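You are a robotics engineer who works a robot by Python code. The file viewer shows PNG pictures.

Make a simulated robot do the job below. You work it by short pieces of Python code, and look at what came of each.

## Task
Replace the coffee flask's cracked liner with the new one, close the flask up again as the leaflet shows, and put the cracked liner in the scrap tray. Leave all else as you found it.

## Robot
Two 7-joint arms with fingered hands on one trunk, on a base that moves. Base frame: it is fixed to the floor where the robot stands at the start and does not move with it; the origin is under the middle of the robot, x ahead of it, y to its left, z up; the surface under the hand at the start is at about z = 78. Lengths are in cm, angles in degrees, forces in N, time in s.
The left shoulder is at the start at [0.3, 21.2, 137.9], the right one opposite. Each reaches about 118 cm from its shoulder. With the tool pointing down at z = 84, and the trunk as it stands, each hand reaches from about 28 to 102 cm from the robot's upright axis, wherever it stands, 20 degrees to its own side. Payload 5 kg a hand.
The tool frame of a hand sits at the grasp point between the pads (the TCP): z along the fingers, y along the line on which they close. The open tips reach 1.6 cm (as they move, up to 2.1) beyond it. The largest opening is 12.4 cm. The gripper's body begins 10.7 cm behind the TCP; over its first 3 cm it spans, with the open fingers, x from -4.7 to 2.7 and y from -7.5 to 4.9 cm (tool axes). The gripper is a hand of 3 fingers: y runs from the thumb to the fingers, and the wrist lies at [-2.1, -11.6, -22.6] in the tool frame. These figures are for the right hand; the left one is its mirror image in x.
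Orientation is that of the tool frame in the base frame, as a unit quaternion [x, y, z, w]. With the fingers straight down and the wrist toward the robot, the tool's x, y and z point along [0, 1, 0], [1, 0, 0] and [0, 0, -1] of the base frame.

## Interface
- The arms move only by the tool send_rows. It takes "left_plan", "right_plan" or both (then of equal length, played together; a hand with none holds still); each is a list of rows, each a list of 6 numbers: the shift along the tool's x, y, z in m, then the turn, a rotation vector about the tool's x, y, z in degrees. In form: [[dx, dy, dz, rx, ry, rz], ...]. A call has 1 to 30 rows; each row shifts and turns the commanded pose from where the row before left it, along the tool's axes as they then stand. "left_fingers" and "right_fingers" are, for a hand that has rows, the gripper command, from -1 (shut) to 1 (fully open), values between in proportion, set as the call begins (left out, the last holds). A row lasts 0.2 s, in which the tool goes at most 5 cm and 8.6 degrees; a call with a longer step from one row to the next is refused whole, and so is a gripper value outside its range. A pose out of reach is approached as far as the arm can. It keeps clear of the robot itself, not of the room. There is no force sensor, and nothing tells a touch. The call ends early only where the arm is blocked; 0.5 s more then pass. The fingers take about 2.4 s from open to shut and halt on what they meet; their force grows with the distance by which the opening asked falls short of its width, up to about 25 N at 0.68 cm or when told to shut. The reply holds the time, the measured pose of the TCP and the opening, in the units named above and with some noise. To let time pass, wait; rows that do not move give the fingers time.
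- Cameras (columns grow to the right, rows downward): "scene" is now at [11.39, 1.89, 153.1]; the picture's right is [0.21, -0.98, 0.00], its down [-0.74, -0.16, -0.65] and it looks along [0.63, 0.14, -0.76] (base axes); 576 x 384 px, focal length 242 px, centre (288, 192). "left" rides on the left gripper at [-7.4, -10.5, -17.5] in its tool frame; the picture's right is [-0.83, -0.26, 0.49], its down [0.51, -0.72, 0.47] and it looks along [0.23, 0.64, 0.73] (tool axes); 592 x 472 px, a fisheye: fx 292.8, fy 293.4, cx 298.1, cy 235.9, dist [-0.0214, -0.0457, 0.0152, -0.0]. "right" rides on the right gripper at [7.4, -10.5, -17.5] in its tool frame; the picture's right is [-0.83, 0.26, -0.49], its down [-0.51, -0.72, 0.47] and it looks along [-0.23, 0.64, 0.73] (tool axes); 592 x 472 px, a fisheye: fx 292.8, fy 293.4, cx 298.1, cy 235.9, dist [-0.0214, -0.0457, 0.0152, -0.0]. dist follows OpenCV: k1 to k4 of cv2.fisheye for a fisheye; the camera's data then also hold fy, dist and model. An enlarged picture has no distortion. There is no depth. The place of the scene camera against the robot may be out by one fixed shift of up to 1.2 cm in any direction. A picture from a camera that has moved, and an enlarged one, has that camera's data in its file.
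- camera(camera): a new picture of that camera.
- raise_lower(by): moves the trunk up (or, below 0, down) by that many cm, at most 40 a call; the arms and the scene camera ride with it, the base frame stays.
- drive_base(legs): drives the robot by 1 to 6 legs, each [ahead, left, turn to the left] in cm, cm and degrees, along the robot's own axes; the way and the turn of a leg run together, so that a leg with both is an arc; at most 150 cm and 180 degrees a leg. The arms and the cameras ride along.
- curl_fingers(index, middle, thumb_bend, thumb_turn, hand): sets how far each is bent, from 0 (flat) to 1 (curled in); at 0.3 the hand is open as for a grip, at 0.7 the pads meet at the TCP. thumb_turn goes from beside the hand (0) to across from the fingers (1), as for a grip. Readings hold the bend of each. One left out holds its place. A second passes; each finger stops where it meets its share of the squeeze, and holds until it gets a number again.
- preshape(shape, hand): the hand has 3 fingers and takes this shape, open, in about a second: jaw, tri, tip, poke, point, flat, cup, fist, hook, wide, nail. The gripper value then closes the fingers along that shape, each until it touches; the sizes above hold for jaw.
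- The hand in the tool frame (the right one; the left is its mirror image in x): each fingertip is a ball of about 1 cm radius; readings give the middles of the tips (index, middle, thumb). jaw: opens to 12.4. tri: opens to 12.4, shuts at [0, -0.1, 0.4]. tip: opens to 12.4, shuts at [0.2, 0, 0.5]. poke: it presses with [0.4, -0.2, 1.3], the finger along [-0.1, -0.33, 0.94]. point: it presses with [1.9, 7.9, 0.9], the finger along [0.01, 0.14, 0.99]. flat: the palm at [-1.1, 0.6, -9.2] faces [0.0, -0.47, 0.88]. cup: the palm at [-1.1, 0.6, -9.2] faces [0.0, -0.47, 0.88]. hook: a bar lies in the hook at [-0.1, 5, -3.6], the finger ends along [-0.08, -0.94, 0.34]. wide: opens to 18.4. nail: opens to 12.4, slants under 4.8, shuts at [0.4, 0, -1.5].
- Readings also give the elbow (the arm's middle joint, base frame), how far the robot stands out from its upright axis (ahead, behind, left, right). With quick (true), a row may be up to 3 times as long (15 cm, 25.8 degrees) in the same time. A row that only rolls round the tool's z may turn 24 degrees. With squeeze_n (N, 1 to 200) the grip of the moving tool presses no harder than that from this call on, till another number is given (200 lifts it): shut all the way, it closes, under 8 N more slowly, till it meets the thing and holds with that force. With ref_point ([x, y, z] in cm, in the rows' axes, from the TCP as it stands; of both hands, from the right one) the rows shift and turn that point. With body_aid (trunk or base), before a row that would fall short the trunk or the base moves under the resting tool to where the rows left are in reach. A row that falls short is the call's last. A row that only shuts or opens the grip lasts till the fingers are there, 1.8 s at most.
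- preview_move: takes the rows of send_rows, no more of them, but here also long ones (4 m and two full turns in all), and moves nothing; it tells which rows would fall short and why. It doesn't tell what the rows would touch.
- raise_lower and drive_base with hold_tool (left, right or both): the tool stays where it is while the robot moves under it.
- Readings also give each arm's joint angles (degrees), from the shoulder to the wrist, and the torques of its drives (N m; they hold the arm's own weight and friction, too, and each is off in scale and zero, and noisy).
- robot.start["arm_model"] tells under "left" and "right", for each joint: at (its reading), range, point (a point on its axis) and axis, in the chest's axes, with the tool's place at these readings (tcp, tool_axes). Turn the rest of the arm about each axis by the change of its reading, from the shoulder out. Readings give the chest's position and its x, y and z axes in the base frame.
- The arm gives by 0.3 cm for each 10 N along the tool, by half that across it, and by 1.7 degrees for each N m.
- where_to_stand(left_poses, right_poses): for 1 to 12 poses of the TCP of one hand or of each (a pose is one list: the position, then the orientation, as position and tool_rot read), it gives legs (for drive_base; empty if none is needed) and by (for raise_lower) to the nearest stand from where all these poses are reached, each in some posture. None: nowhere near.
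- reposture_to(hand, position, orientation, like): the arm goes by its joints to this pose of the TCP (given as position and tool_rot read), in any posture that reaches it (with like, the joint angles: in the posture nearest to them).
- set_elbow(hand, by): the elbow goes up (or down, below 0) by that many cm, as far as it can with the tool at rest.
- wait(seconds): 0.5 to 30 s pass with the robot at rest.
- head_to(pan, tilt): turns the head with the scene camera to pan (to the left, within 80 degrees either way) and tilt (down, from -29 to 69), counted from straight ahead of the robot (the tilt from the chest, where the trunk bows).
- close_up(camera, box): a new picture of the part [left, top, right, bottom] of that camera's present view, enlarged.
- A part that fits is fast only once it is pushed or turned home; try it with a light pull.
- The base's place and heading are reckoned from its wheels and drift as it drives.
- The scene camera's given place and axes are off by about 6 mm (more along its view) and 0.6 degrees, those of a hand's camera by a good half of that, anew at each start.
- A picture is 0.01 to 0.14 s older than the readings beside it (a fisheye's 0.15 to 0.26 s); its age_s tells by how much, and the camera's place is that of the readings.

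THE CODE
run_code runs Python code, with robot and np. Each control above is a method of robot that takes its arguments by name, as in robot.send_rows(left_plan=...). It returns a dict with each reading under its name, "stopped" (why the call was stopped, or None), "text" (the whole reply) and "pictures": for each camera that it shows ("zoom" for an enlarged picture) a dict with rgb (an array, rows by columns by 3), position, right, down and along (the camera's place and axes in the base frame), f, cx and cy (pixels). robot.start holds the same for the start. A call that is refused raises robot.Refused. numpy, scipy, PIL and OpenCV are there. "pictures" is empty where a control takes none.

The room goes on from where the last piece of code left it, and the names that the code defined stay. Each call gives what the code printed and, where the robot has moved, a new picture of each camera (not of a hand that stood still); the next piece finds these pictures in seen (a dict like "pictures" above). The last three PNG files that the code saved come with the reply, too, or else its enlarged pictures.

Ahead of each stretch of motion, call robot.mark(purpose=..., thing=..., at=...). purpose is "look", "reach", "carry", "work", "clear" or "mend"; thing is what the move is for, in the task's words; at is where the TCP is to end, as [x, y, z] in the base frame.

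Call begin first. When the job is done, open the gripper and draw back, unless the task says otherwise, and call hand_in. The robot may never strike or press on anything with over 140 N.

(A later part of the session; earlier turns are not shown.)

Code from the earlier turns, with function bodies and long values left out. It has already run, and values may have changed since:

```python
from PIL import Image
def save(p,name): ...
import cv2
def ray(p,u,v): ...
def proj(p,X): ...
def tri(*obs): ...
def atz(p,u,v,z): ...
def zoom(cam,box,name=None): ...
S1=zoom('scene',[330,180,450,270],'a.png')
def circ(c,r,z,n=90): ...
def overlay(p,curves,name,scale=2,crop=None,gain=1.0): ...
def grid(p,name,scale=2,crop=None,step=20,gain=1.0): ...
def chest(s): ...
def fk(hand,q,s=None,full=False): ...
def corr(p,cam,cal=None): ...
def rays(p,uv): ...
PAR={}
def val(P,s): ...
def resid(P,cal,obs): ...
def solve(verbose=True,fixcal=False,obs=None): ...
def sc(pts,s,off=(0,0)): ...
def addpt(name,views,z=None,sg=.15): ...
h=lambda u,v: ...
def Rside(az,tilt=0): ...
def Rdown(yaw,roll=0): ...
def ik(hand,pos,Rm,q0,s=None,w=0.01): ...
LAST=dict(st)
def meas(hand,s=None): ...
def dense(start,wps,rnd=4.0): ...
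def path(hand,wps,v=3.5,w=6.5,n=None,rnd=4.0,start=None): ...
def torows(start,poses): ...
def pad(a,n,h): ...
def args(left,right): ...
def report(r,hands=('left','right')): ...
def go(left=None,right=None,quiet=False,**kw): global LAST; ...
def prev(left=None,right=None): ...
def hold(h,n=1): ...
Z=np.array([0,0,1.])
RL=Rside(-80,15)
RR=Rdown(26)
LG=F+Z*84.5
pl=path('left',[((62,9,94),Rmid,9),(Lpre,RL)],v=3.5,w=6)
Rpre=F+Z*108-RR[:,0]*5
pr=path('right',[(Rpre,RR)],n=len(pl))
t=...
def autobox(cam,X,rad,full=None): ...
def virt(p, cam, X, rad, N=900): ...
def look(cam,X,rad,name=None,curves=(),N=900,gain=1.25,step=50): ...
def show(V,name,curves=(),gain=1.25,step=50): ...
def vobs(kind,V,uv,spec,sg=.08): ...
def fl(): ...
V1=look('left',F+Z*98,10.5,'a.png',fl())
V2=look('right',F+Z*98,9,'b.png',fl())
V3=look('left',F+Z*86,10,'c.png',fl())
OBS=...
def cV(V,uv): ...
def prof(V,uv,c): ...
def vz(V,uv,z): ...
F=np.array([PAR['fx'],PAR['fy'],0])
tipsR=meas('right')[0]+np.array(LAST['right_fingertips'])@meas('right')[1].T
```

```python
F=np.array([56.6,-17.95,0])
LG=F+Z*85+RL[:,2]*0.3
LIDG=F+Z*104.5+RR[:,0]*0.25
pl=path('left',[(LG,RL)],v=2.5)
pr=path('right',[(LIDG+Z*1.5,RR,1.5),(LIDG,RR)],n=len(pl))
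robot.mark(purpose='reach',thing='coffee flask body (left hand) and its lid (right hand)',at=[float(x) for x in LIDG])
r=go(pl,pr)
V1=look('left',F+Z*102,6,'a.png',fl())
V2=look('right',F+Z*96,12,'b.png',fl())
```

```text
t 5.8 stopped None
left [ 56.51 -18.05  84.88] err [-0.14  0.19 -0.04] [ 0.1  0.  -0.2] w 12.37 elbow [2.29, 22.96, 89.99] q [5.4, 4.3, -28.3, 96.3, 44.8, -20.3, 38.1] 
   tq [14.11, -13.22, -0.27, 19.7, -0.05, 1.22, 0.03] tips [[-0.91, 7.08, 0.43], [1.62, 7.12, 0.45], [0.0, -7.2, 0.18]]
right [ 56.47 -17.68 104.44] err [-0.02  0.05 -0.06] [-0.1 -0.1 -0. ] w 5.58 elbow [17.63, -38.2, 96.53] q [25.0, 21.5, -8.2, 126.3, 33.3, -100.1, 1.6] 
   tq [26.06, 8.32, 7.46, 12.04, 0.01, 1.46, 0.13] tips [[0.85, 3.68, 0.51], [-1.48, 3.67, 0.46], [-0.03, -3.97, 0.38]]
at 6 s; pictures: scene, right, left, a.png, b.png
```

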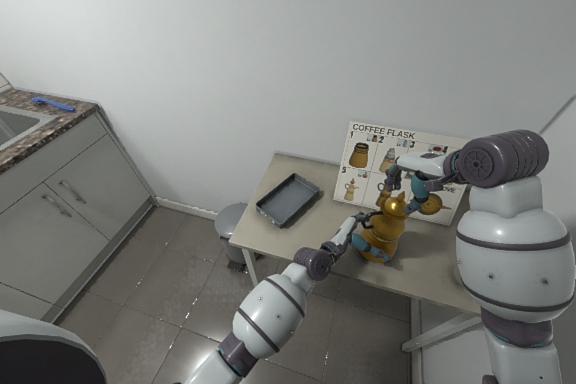

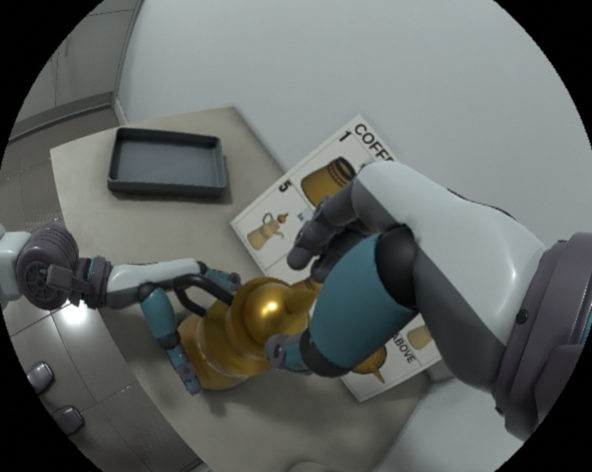

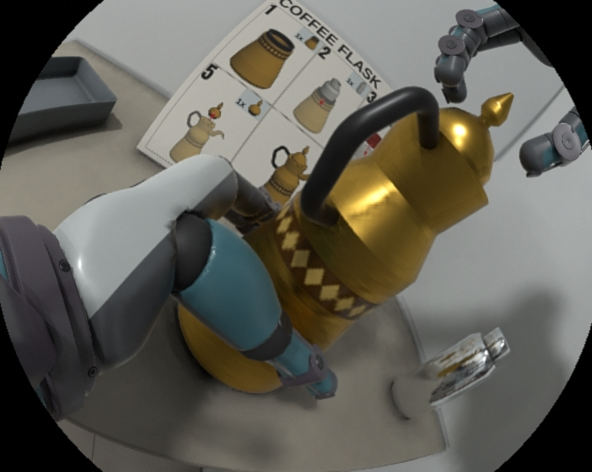

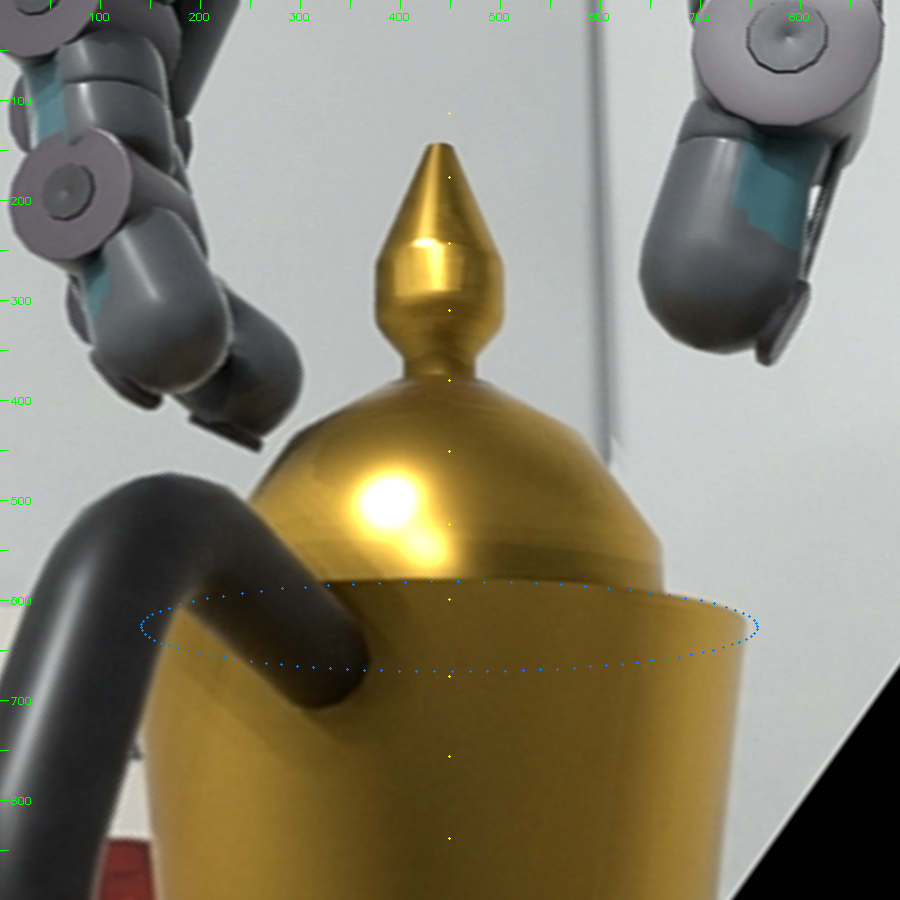

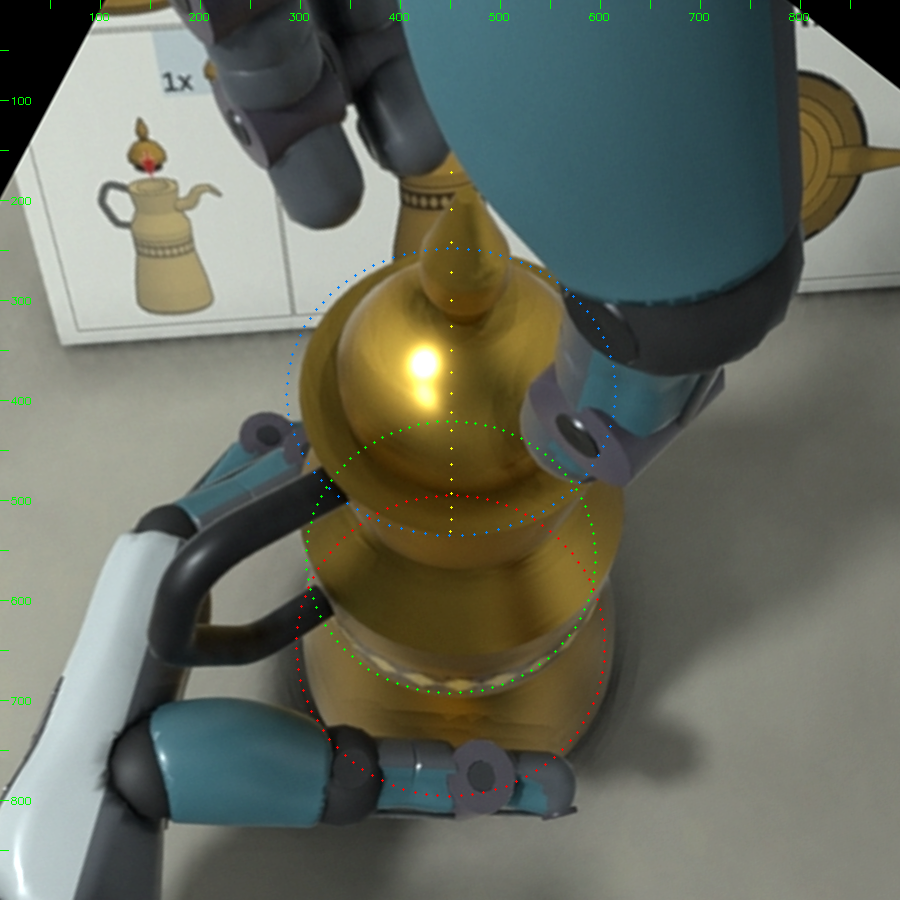

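```python
S4=zoom('scene',[330,180,450,270])
print(S4['position'],S1['position'],S4['along'],S1['along'])
a=np.asarray(S1['rgb']).astype(float);b=np.asarray(S4['rgb']).astype(float)
im=np.dstack([a.mean(2),b.mean(2),b.mean(2)])*1.6
Image.fromarray(cv2.resize(np.clip(im,0,255).astype(np.uint8),None,fx=2,fy=2)).save('a.png')
Image.fromarray(cv2.resize(np.clip(b*1.3,0,255).astype(np.uint8),None,fx=2,fy=2)).save('b.png')
print(vz(V2,[(60,345)],PAR['zt']+.15),PAR['lBLx'],PAR['lBLy'])
V3=look('left',F+Z*85,10,'c.png',fl())
```

```text
[ 11.36   1.88 153.11] [ 11.39   1.89 153.1 ] [ 0.6334  0.1374 -0.7615] [ 0.6333  0.1374 -0.7616]
[[73.62 -2.3  78.32]] 73.6486103901966 -1.9453916818984014
at 6 s; pictures: a.png, b.png, c.png
```

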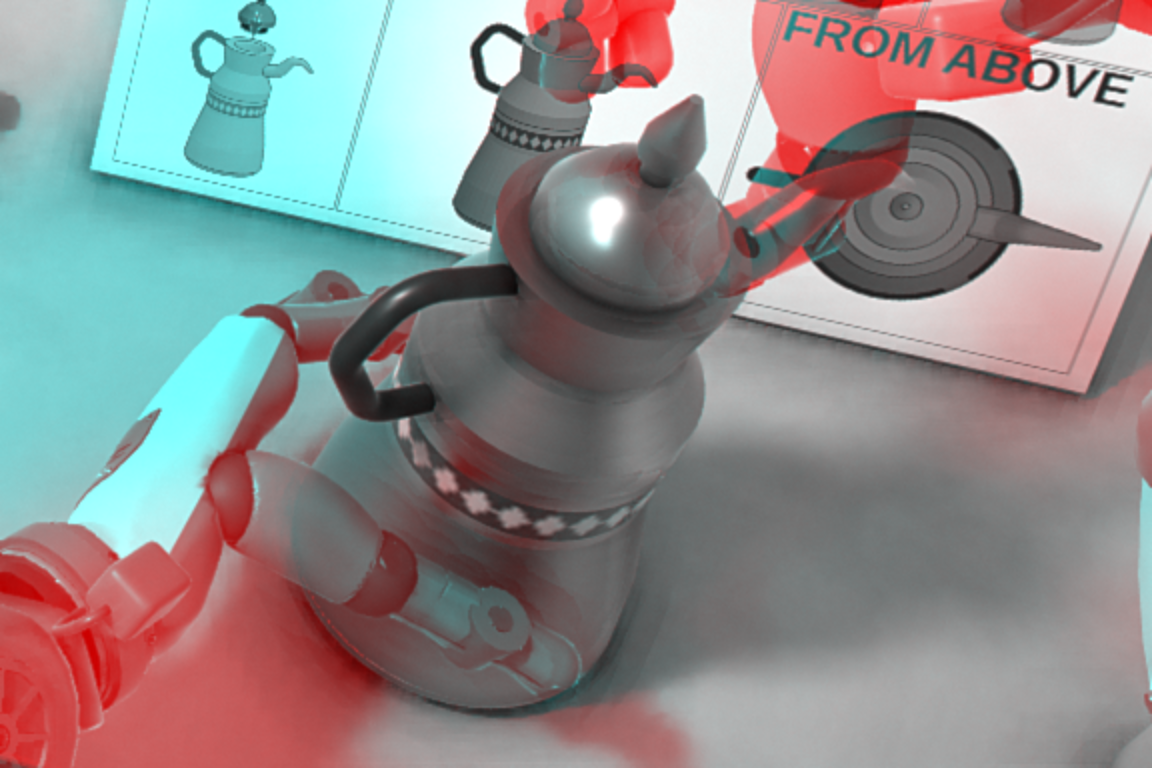

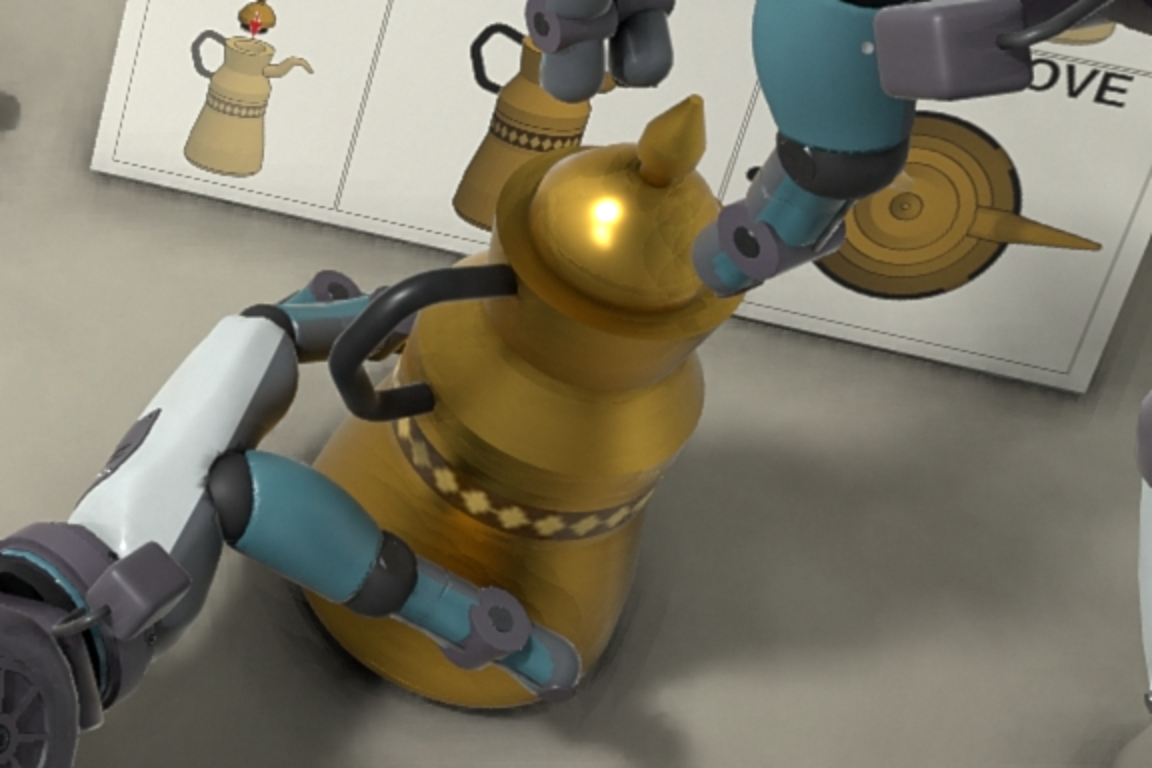

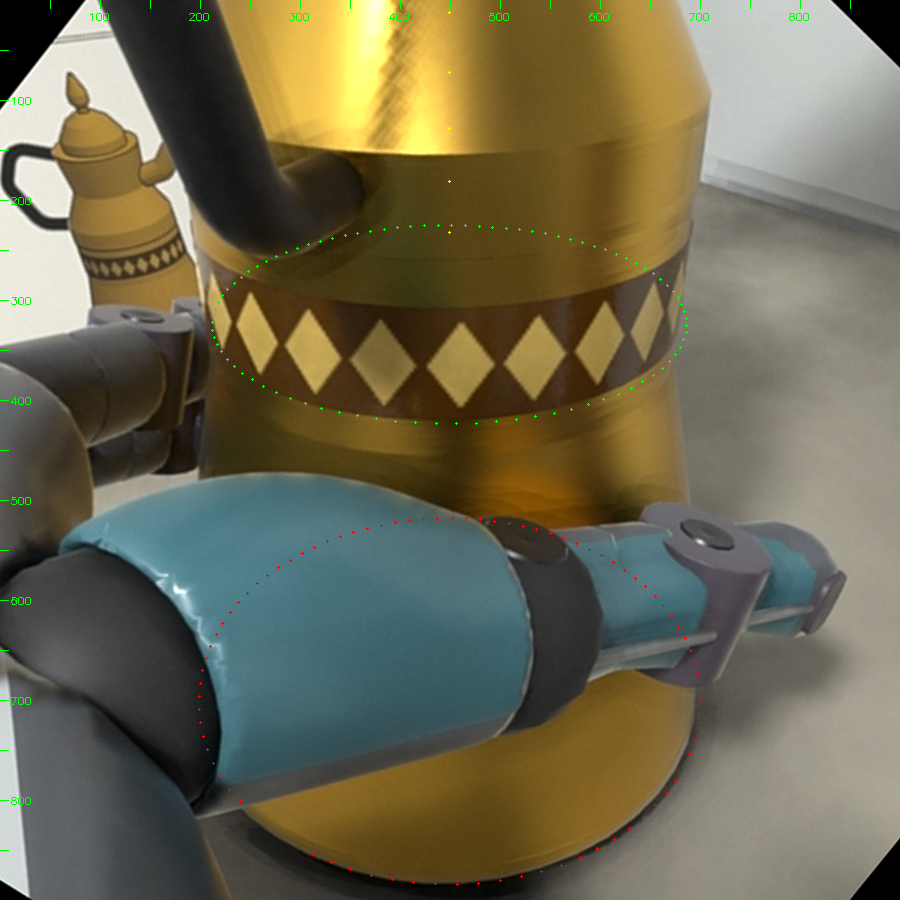

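```python
for i in range(3):
    p=zoom('right',[200,250,330,380]);print(p['position'],p['along'],p['right'])
robot.mark(purpose='reach',thing='coffee flask body (left hand) and its lid (right hand)',at=[float(x) for x in LIDG])
r=go(hold('left'),hold('right'),left_fingers=-1,right_fingers=-1,squeeze_n=25)
V1=look('left',F+Z*102,6,'a.png',fl())
V2=look('right',F+Z*96,12,'b.png',fl())
```

```text
[ 43.65 -15.62 121.83] [ 0.6792  0.0716 -0.7304] [ 0.5978 -0.6312  0.4941]
[ 43.65 -15.62 121.83] [ 0.6792  0.0716 -0.7304] [ 0.5978 -0.6312  0.4941]
[ 43.65 -15.62 121.83] [ 0.6792  0.0716 -0.7304] [ 0.5978 -0.6312  0.4941]
t 8.1 stopped None
left [ 56.56 -18.08  84.88] err [-0.09  0.16 -0.04] [-0.   0.1 -0. ] w 10.0 elbow [2.74, 23.12, 90.16] q [5.3, 4.1, -28.3, 96.3, 44.6, -20.2, 38.1] 
   tq [12.8, -11.58, -0.35, 17.69, -0.39, 0.67, -0.07] tips [[-0.87, 5.92, 0.51], [1.61, 6.45, 0.56], [-0.16, -5.86, 0.48]]
right [ 56.62 -17.65 104.19] err [ 0.13  0.08 -0.31] [-0.1  0.1  0.1] w 0.89 elbow [17.38, -38.25, 96.44] q [24.9, 21.5, -8.2, 126.3, 33.3, -100.0, 1.6] 
   tq [28.3, 9.09, 7.95, 12.91, -0.27, 2.07, 0.15] tips [[0.91, 1.09, 0.54], [-1.55, 1.07, 0.47], [0.08, -1.55, 0.32]]
at 8 s; pictures: scene, right, left, a.png, b.png
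```

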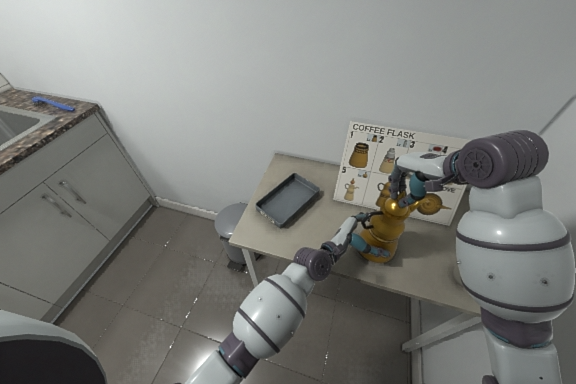

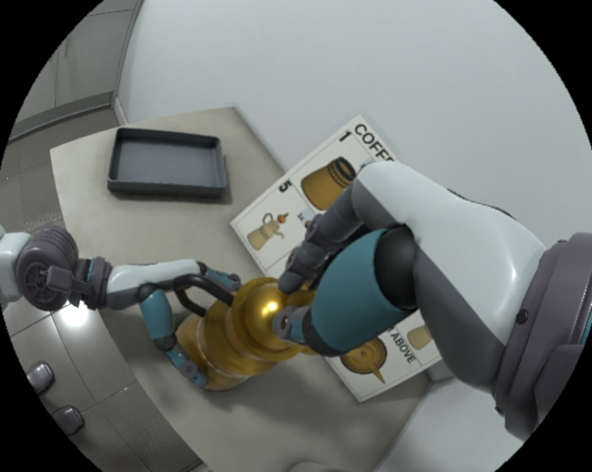

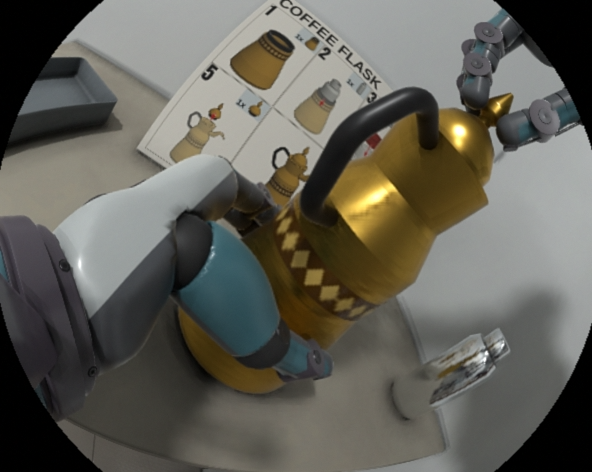

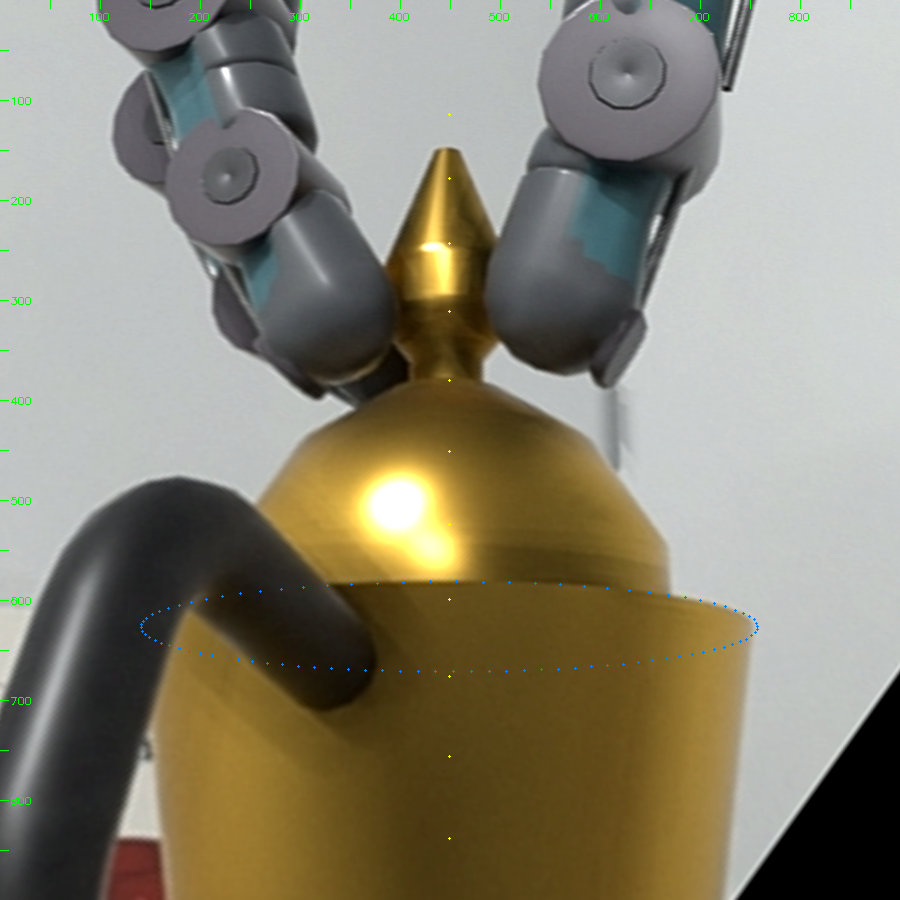

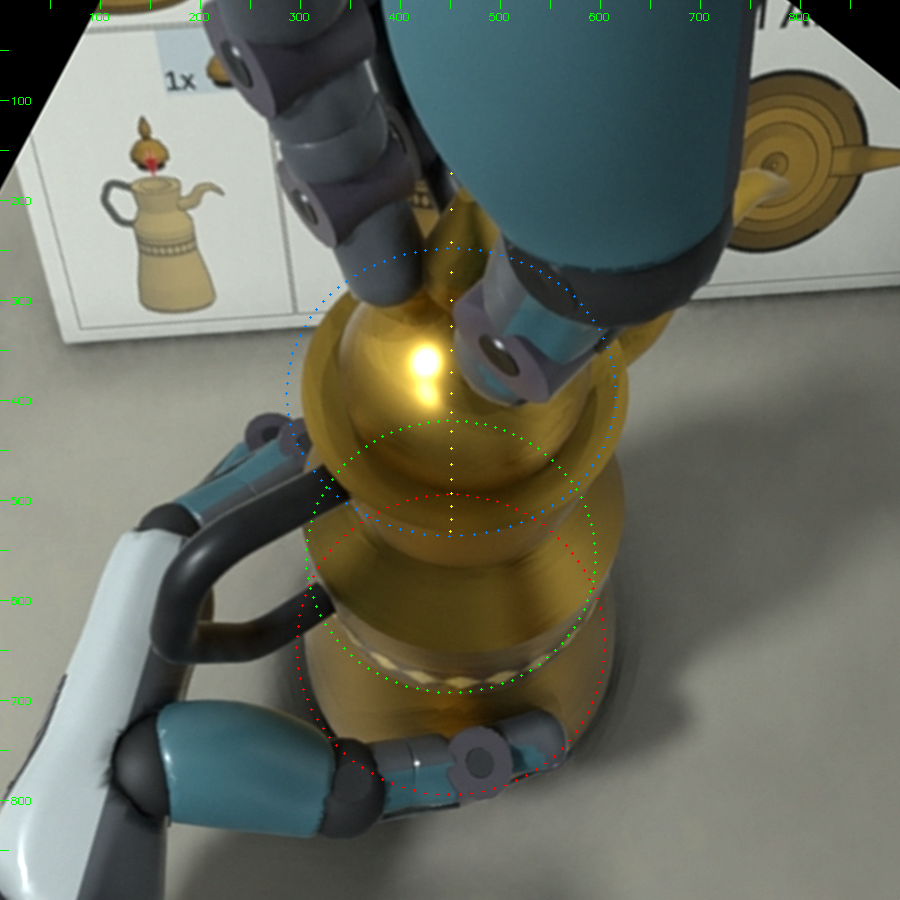

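```python
robot.mark(purpose='work',thing='lid of the coffee flask',at=[float(x) for x in LIDG+Z*1.2])
r=go(None,path('right',[(LIDG+Z*1.2,RR)],n=5))
report(r,['left'])
V1=look('left',F+Z*102,6,'a.png',fl())
V3=look('left',F+Z*86,10,'c.png',fl())
```

```text
t 9.4 stopped None
right [ 56.57 -17.75 104.94] err [ 0.08 -0.02 -0.76] [0.  0.  0.1] w 0.48 elbow [18.3, -38.36, 96.93] q [25.6, 21.5, -8.1, 126.6, 33.7, -100.8, 1.9] 
   tq [37.55, 8.64, 11.43, 18.31, 0.32, 3.35, 0.37] tips [[1.07, 1.09, 0.5], [-1.51, 1.21, 0.49], [-0.01, -1.5, 0.3]]
t 9.4 stopped None
left [ 56.57 -18.19  85.4 ] err [-0.08  0.05  0.48] [ 0.  -0.2 -0.2] w 9.93 elbow [2.35, 22.85, 89.9] q [5.4, 4.2, -28.2, 96.7, 44.6, -20.4, 38.1] 
   tq [10.62, -9.09, -1.58, 12.46, -1.14, -0.15, -0.46] tips [[-0.87, 5.92, 0.51], [1.51, 6.58, 0.55], [-0.15, -5.89, 0.36]]
at 9 s; pictures: scene, right, left, a.png, c.png
```

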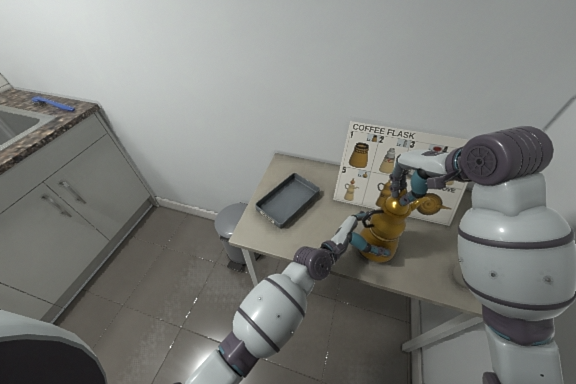

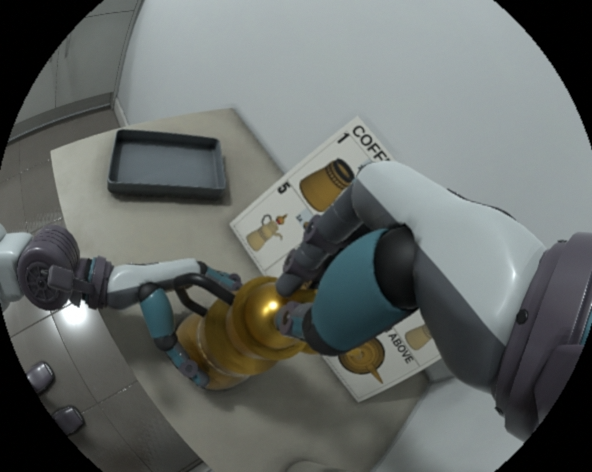

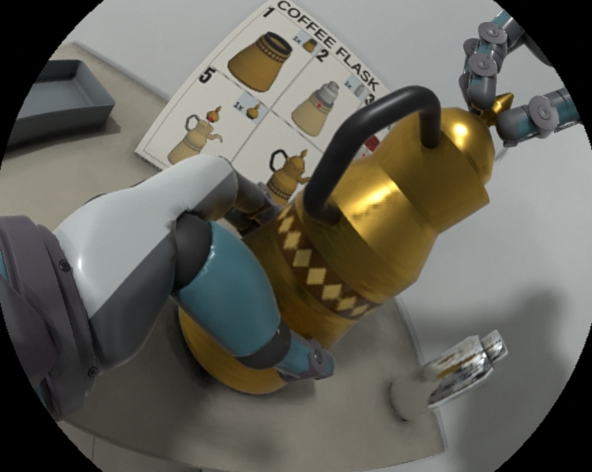

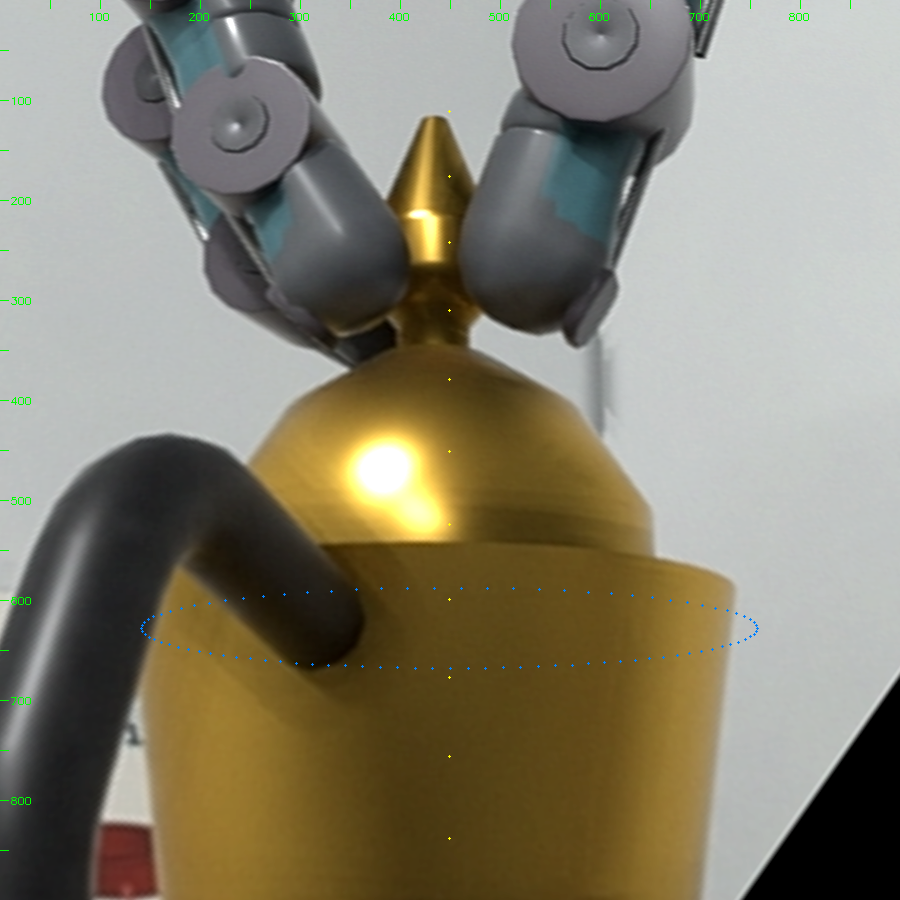

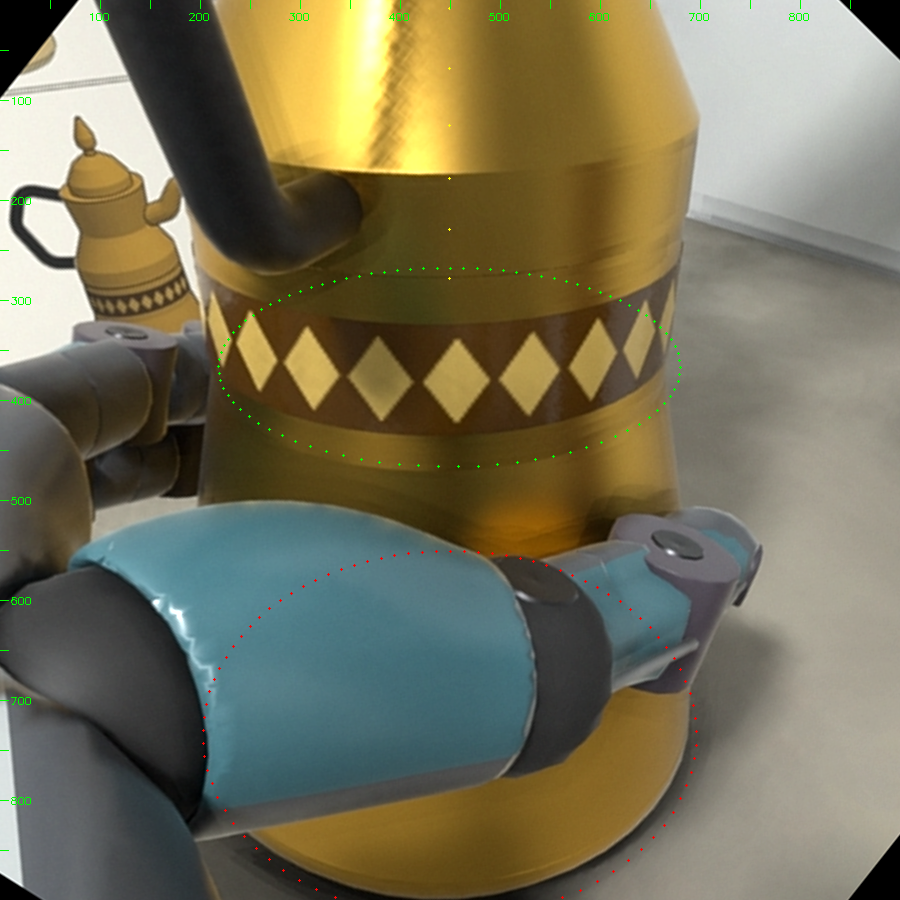

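```python
def leaf(u,v):
    TL=np.array([PAR['lTLx'],PAR['lTLy'],PAR['lTLz']]);TR=np.array([PAR['lTRx'],PAR['lTRy'],PAR['lTRz']]);BL=np.array([PAR['lBLx'],PAR['lBLy'],PAR['zt']+.15])
    return TL+u*(TR-TL)+v*(BL-TL)
look('left',leaf(.15,.78),7,'a.png',gain=1.5,step=1000)
look('left',leaf(.15,.35),8,'b.png',gain=1.5,step=1000)
look('right',leaf(.15,.75),7,'c.png',gain=1.5,step=1000);
```

```text
at 9 s; pictures: a.png, b.png, c.png
```

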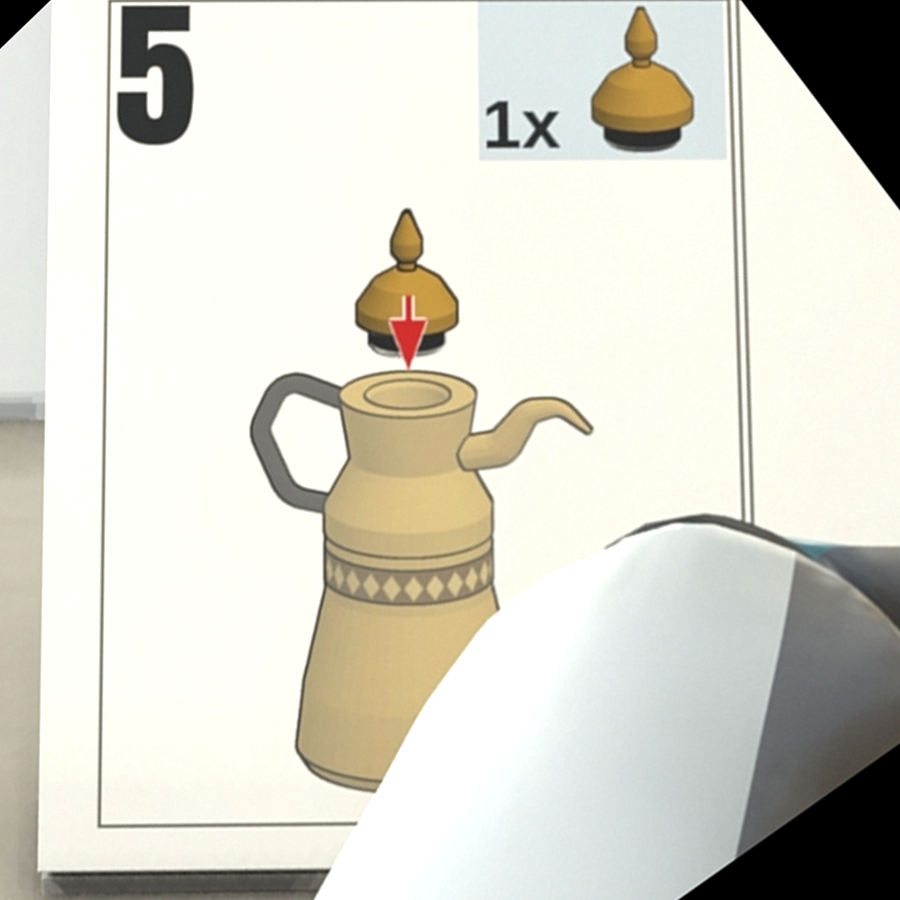

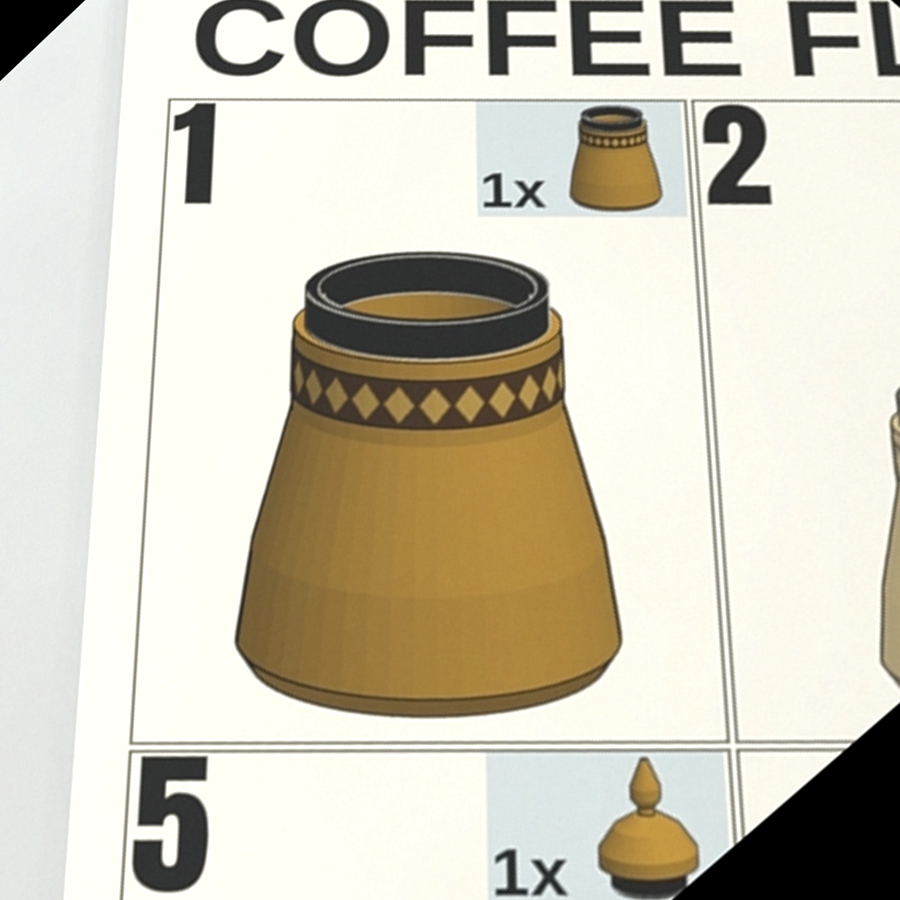

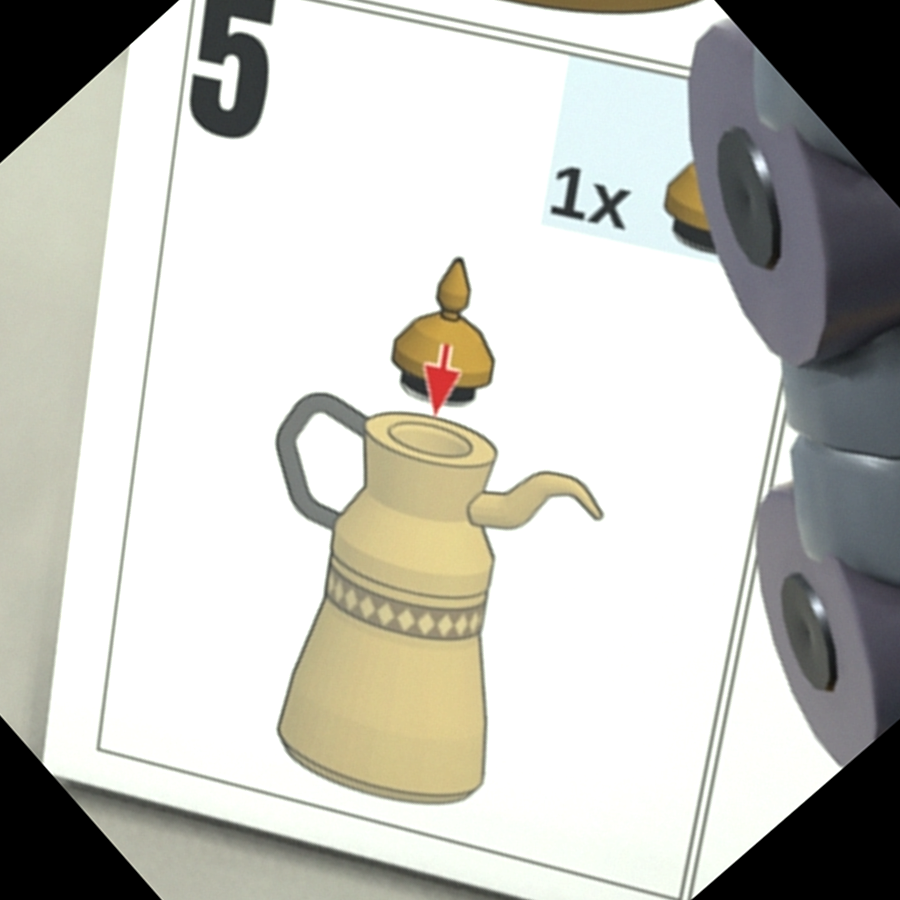

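```python
F=np.array([56.72,-17.95,0])
def turnpath(axis,yaw0,yaw1,z0,z1,off,w=7.5,roll=0,n=None):
    if n is None: n=int(np.ceil(abs(yaw1-yaw0)/w+2))
    k=np.arange(n);wt=np.minimum(1,np.minimum(k+1,n-k)/3.0);t=np.cumsum(wt)/wt.sum();out=[]
    for s in t:
        M=Rdown(yaw0+(yaw1-yaw0)*s,roll);p=np.array([axis[0],axis[1],z0+(z1-z0)*s])-M@np.array([off[0],off[1],0]);out.append((p,M))
    return out
LOFF=(-0.32,0.0)
p1=turnpath(F,26,26,105.7,104.7,LOFF,n=2)+turnpath(F,26,71,104.7,104.7,LOFF)
prev(None,p1)
robot.mark(purpose='work',thing='lid of the coffee flask',at=[float(x) for x in p1[-1][0]])
r=go(None,p1)
report(r,['left'])
V1=look('left',F+Z*102,6,'a.png',fl())
V3=look('left',F+Z*92,10,'c.png',fl())
```

```text
every row is in reach
right fingertips at the last pose, as now bent (base frame): [[55.8, -16.5, 104.1], [58.2, -17.1, 104.1], [55.9, -19.2, 104.3]]
t 11.9 stopped None
right [ 56.47 -17.74 104.39] err [ 0.05  0.11 -0.31] [ 0.1 -0.1 -0.2] w 0.52 elbow [21.44, -44.15, 101.41] q [32.0, 29.8, -11.7, 114.3, 66.7, -98.6, -32.8] 
   tq [36.08, 11.16, 12.19, 14.06, 1.7, 2.06, 0.16] tips [[1.26, 0.99, 0.5], [-1.61, 0.74, 0.38], [0.69, -0.95, 0.2]]
t 11.9 stopped None
left [ 56.61 -17.94  84.93] err [-0.04  0.3   0.01] [0.  0.2 0.3] w 10.03 elbow [1.91, 22.41, 90.06] q [5.0, 3.8, -27.9, 96.4, 44.1, -20.5, 38.3] 
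   tq [12.37, -11.77, -2.84, 15.97, -0.36, 0.17, -0.37] tips [[-0.87, 5.92, 0.51], [1.51, 6.58, 0.55], [-0.14, -5.9, 0.42]]
at 12 s; pictures: scene, right, left, a.png, c.png
```

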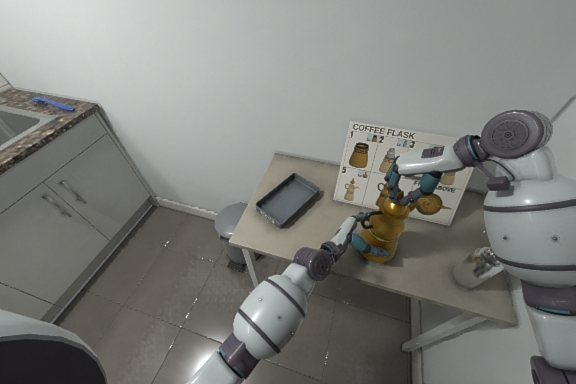

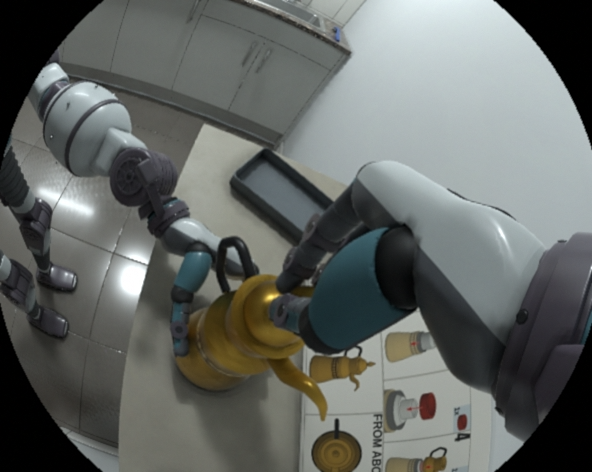

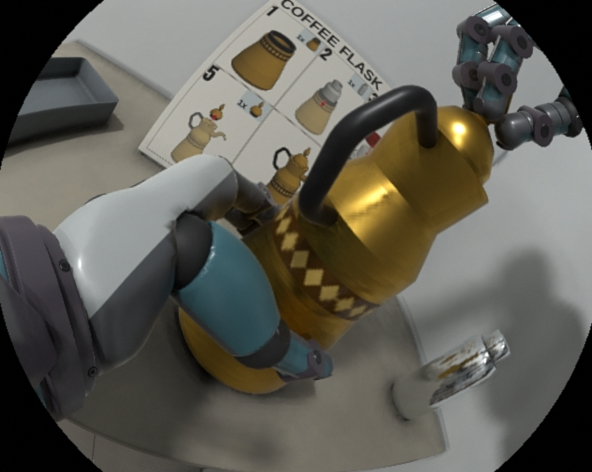

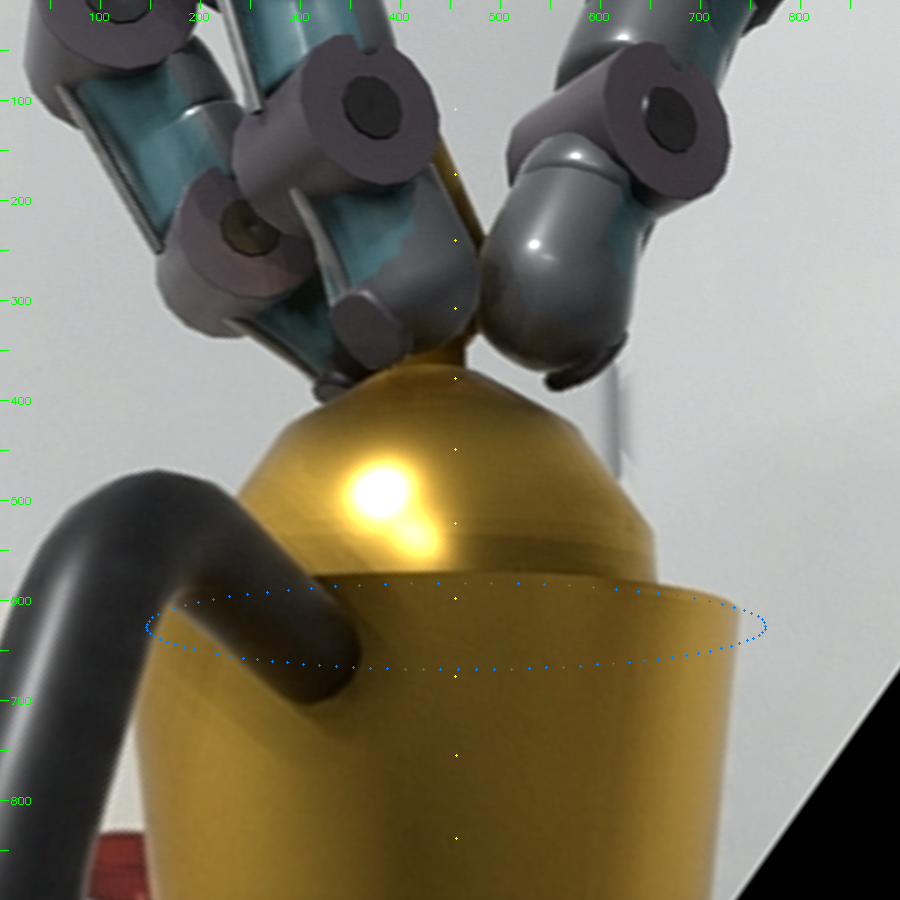

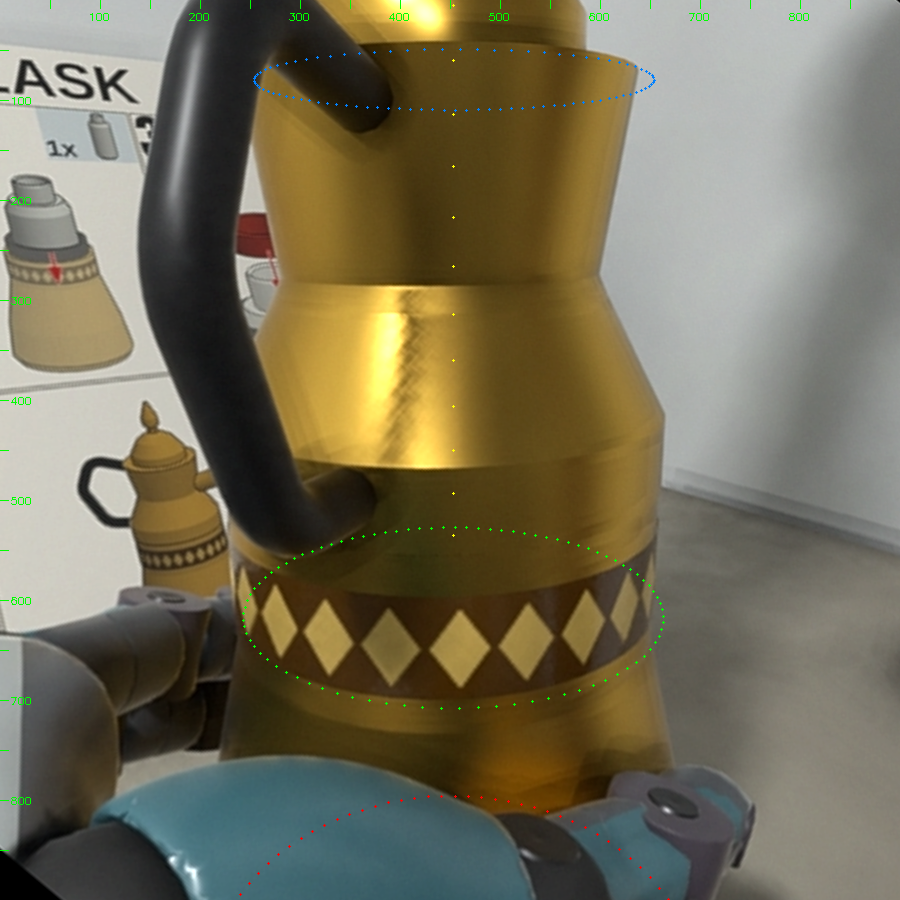

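```python
OFF=(-0.3,-0.06)
p1=hold('right',2)+turnpath(F,71,20,104.7,104.4,OFF,n=8)[:-2]
y0=np.degrees(np.arctan2(p1[-1][1][1,1],p1[-1][1][0,1]))
ys=np.r_[np.linspace(71,-20,15)[1:]]
def smooth(n):
    k=np.arange(n);wt=np.minimum(1,np.minimum(k+1,n-k)/3.0);return np.cumsum(wt)/wt.sum()
def at_axis(axis,yaw,z,off,roll=0):
    M=Rdown(yaw,roll);return (np.array([axis[0],axis[1],z])-M@np.array([off[0],off[1],0]),M)
p1=hold('right',2)
for s in smooth(14):
    zz=104.7+(101.1-104.7)*np.clip((s-.35)/.65,0,1)
    p1.append(at_axis(F,71+(-20-71)*s,zz,OFF))
prev(None,p1)
robot.mark(purpose='reach',thing='lid of the coffee flask',at=[float(x) for x in p1[-1][0]])
r=go(None,p1,right_fingers=0.25)
report(r,['left']);print(r['stands out'])
V1=look('left',F+Z*101,7,'a.png',fl())
V2=look('right',F+Z*99,8,'b.png',fl())
```

```text
every row is in reach
right fingertips at the last pose, as now bent (base frame): [[58.2, -16.8, 100.5], [57.1, -19.4, 100.7], [56.1, -16.6, 100.8]]
t 16.3 stopped None
right [ 56.81 -17.61 101.14] err [-0.07  0.08  0.04] [ 0.2 -0.3  0. ] w 7.86 elbow [16.34, -33.37, 94.46] q [23.1, 16.0, -17.8, 127.3, -2.4, -108.4, 37.5] 
   tq [26.22, 5.09, 5.88, 12.77, -0.86, 1.14, 0.08] tips [[0.75, 4.78, 0.48], [-1.59, 4.92, 0.49], [-0.01, -5.04, 0.4]]
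t 16.3 stopped None
left [ 56.56 -17.98  84.89] err [-0.09  0.26 -0.03] [ 0.3  0.1 -0.2] w 9.98 elbow [2.21, 22.99, 89.88] q [5.3, 4.2, -28.3, 96.3, 44.6, -20.4, 38.1] 
   tq [15.67, -13.07, -3.15, 17.03, 0.0, 1.08, -0.25] tips [[-0.87, 5.92, 0.51], [1.51, 6.58, 0.55], [-0.14, -5.9, 0.42]]
[65.0, 26.0, 30.6, 41.2]
at 16 s; pictures: scene, right, a.png, b.png
```

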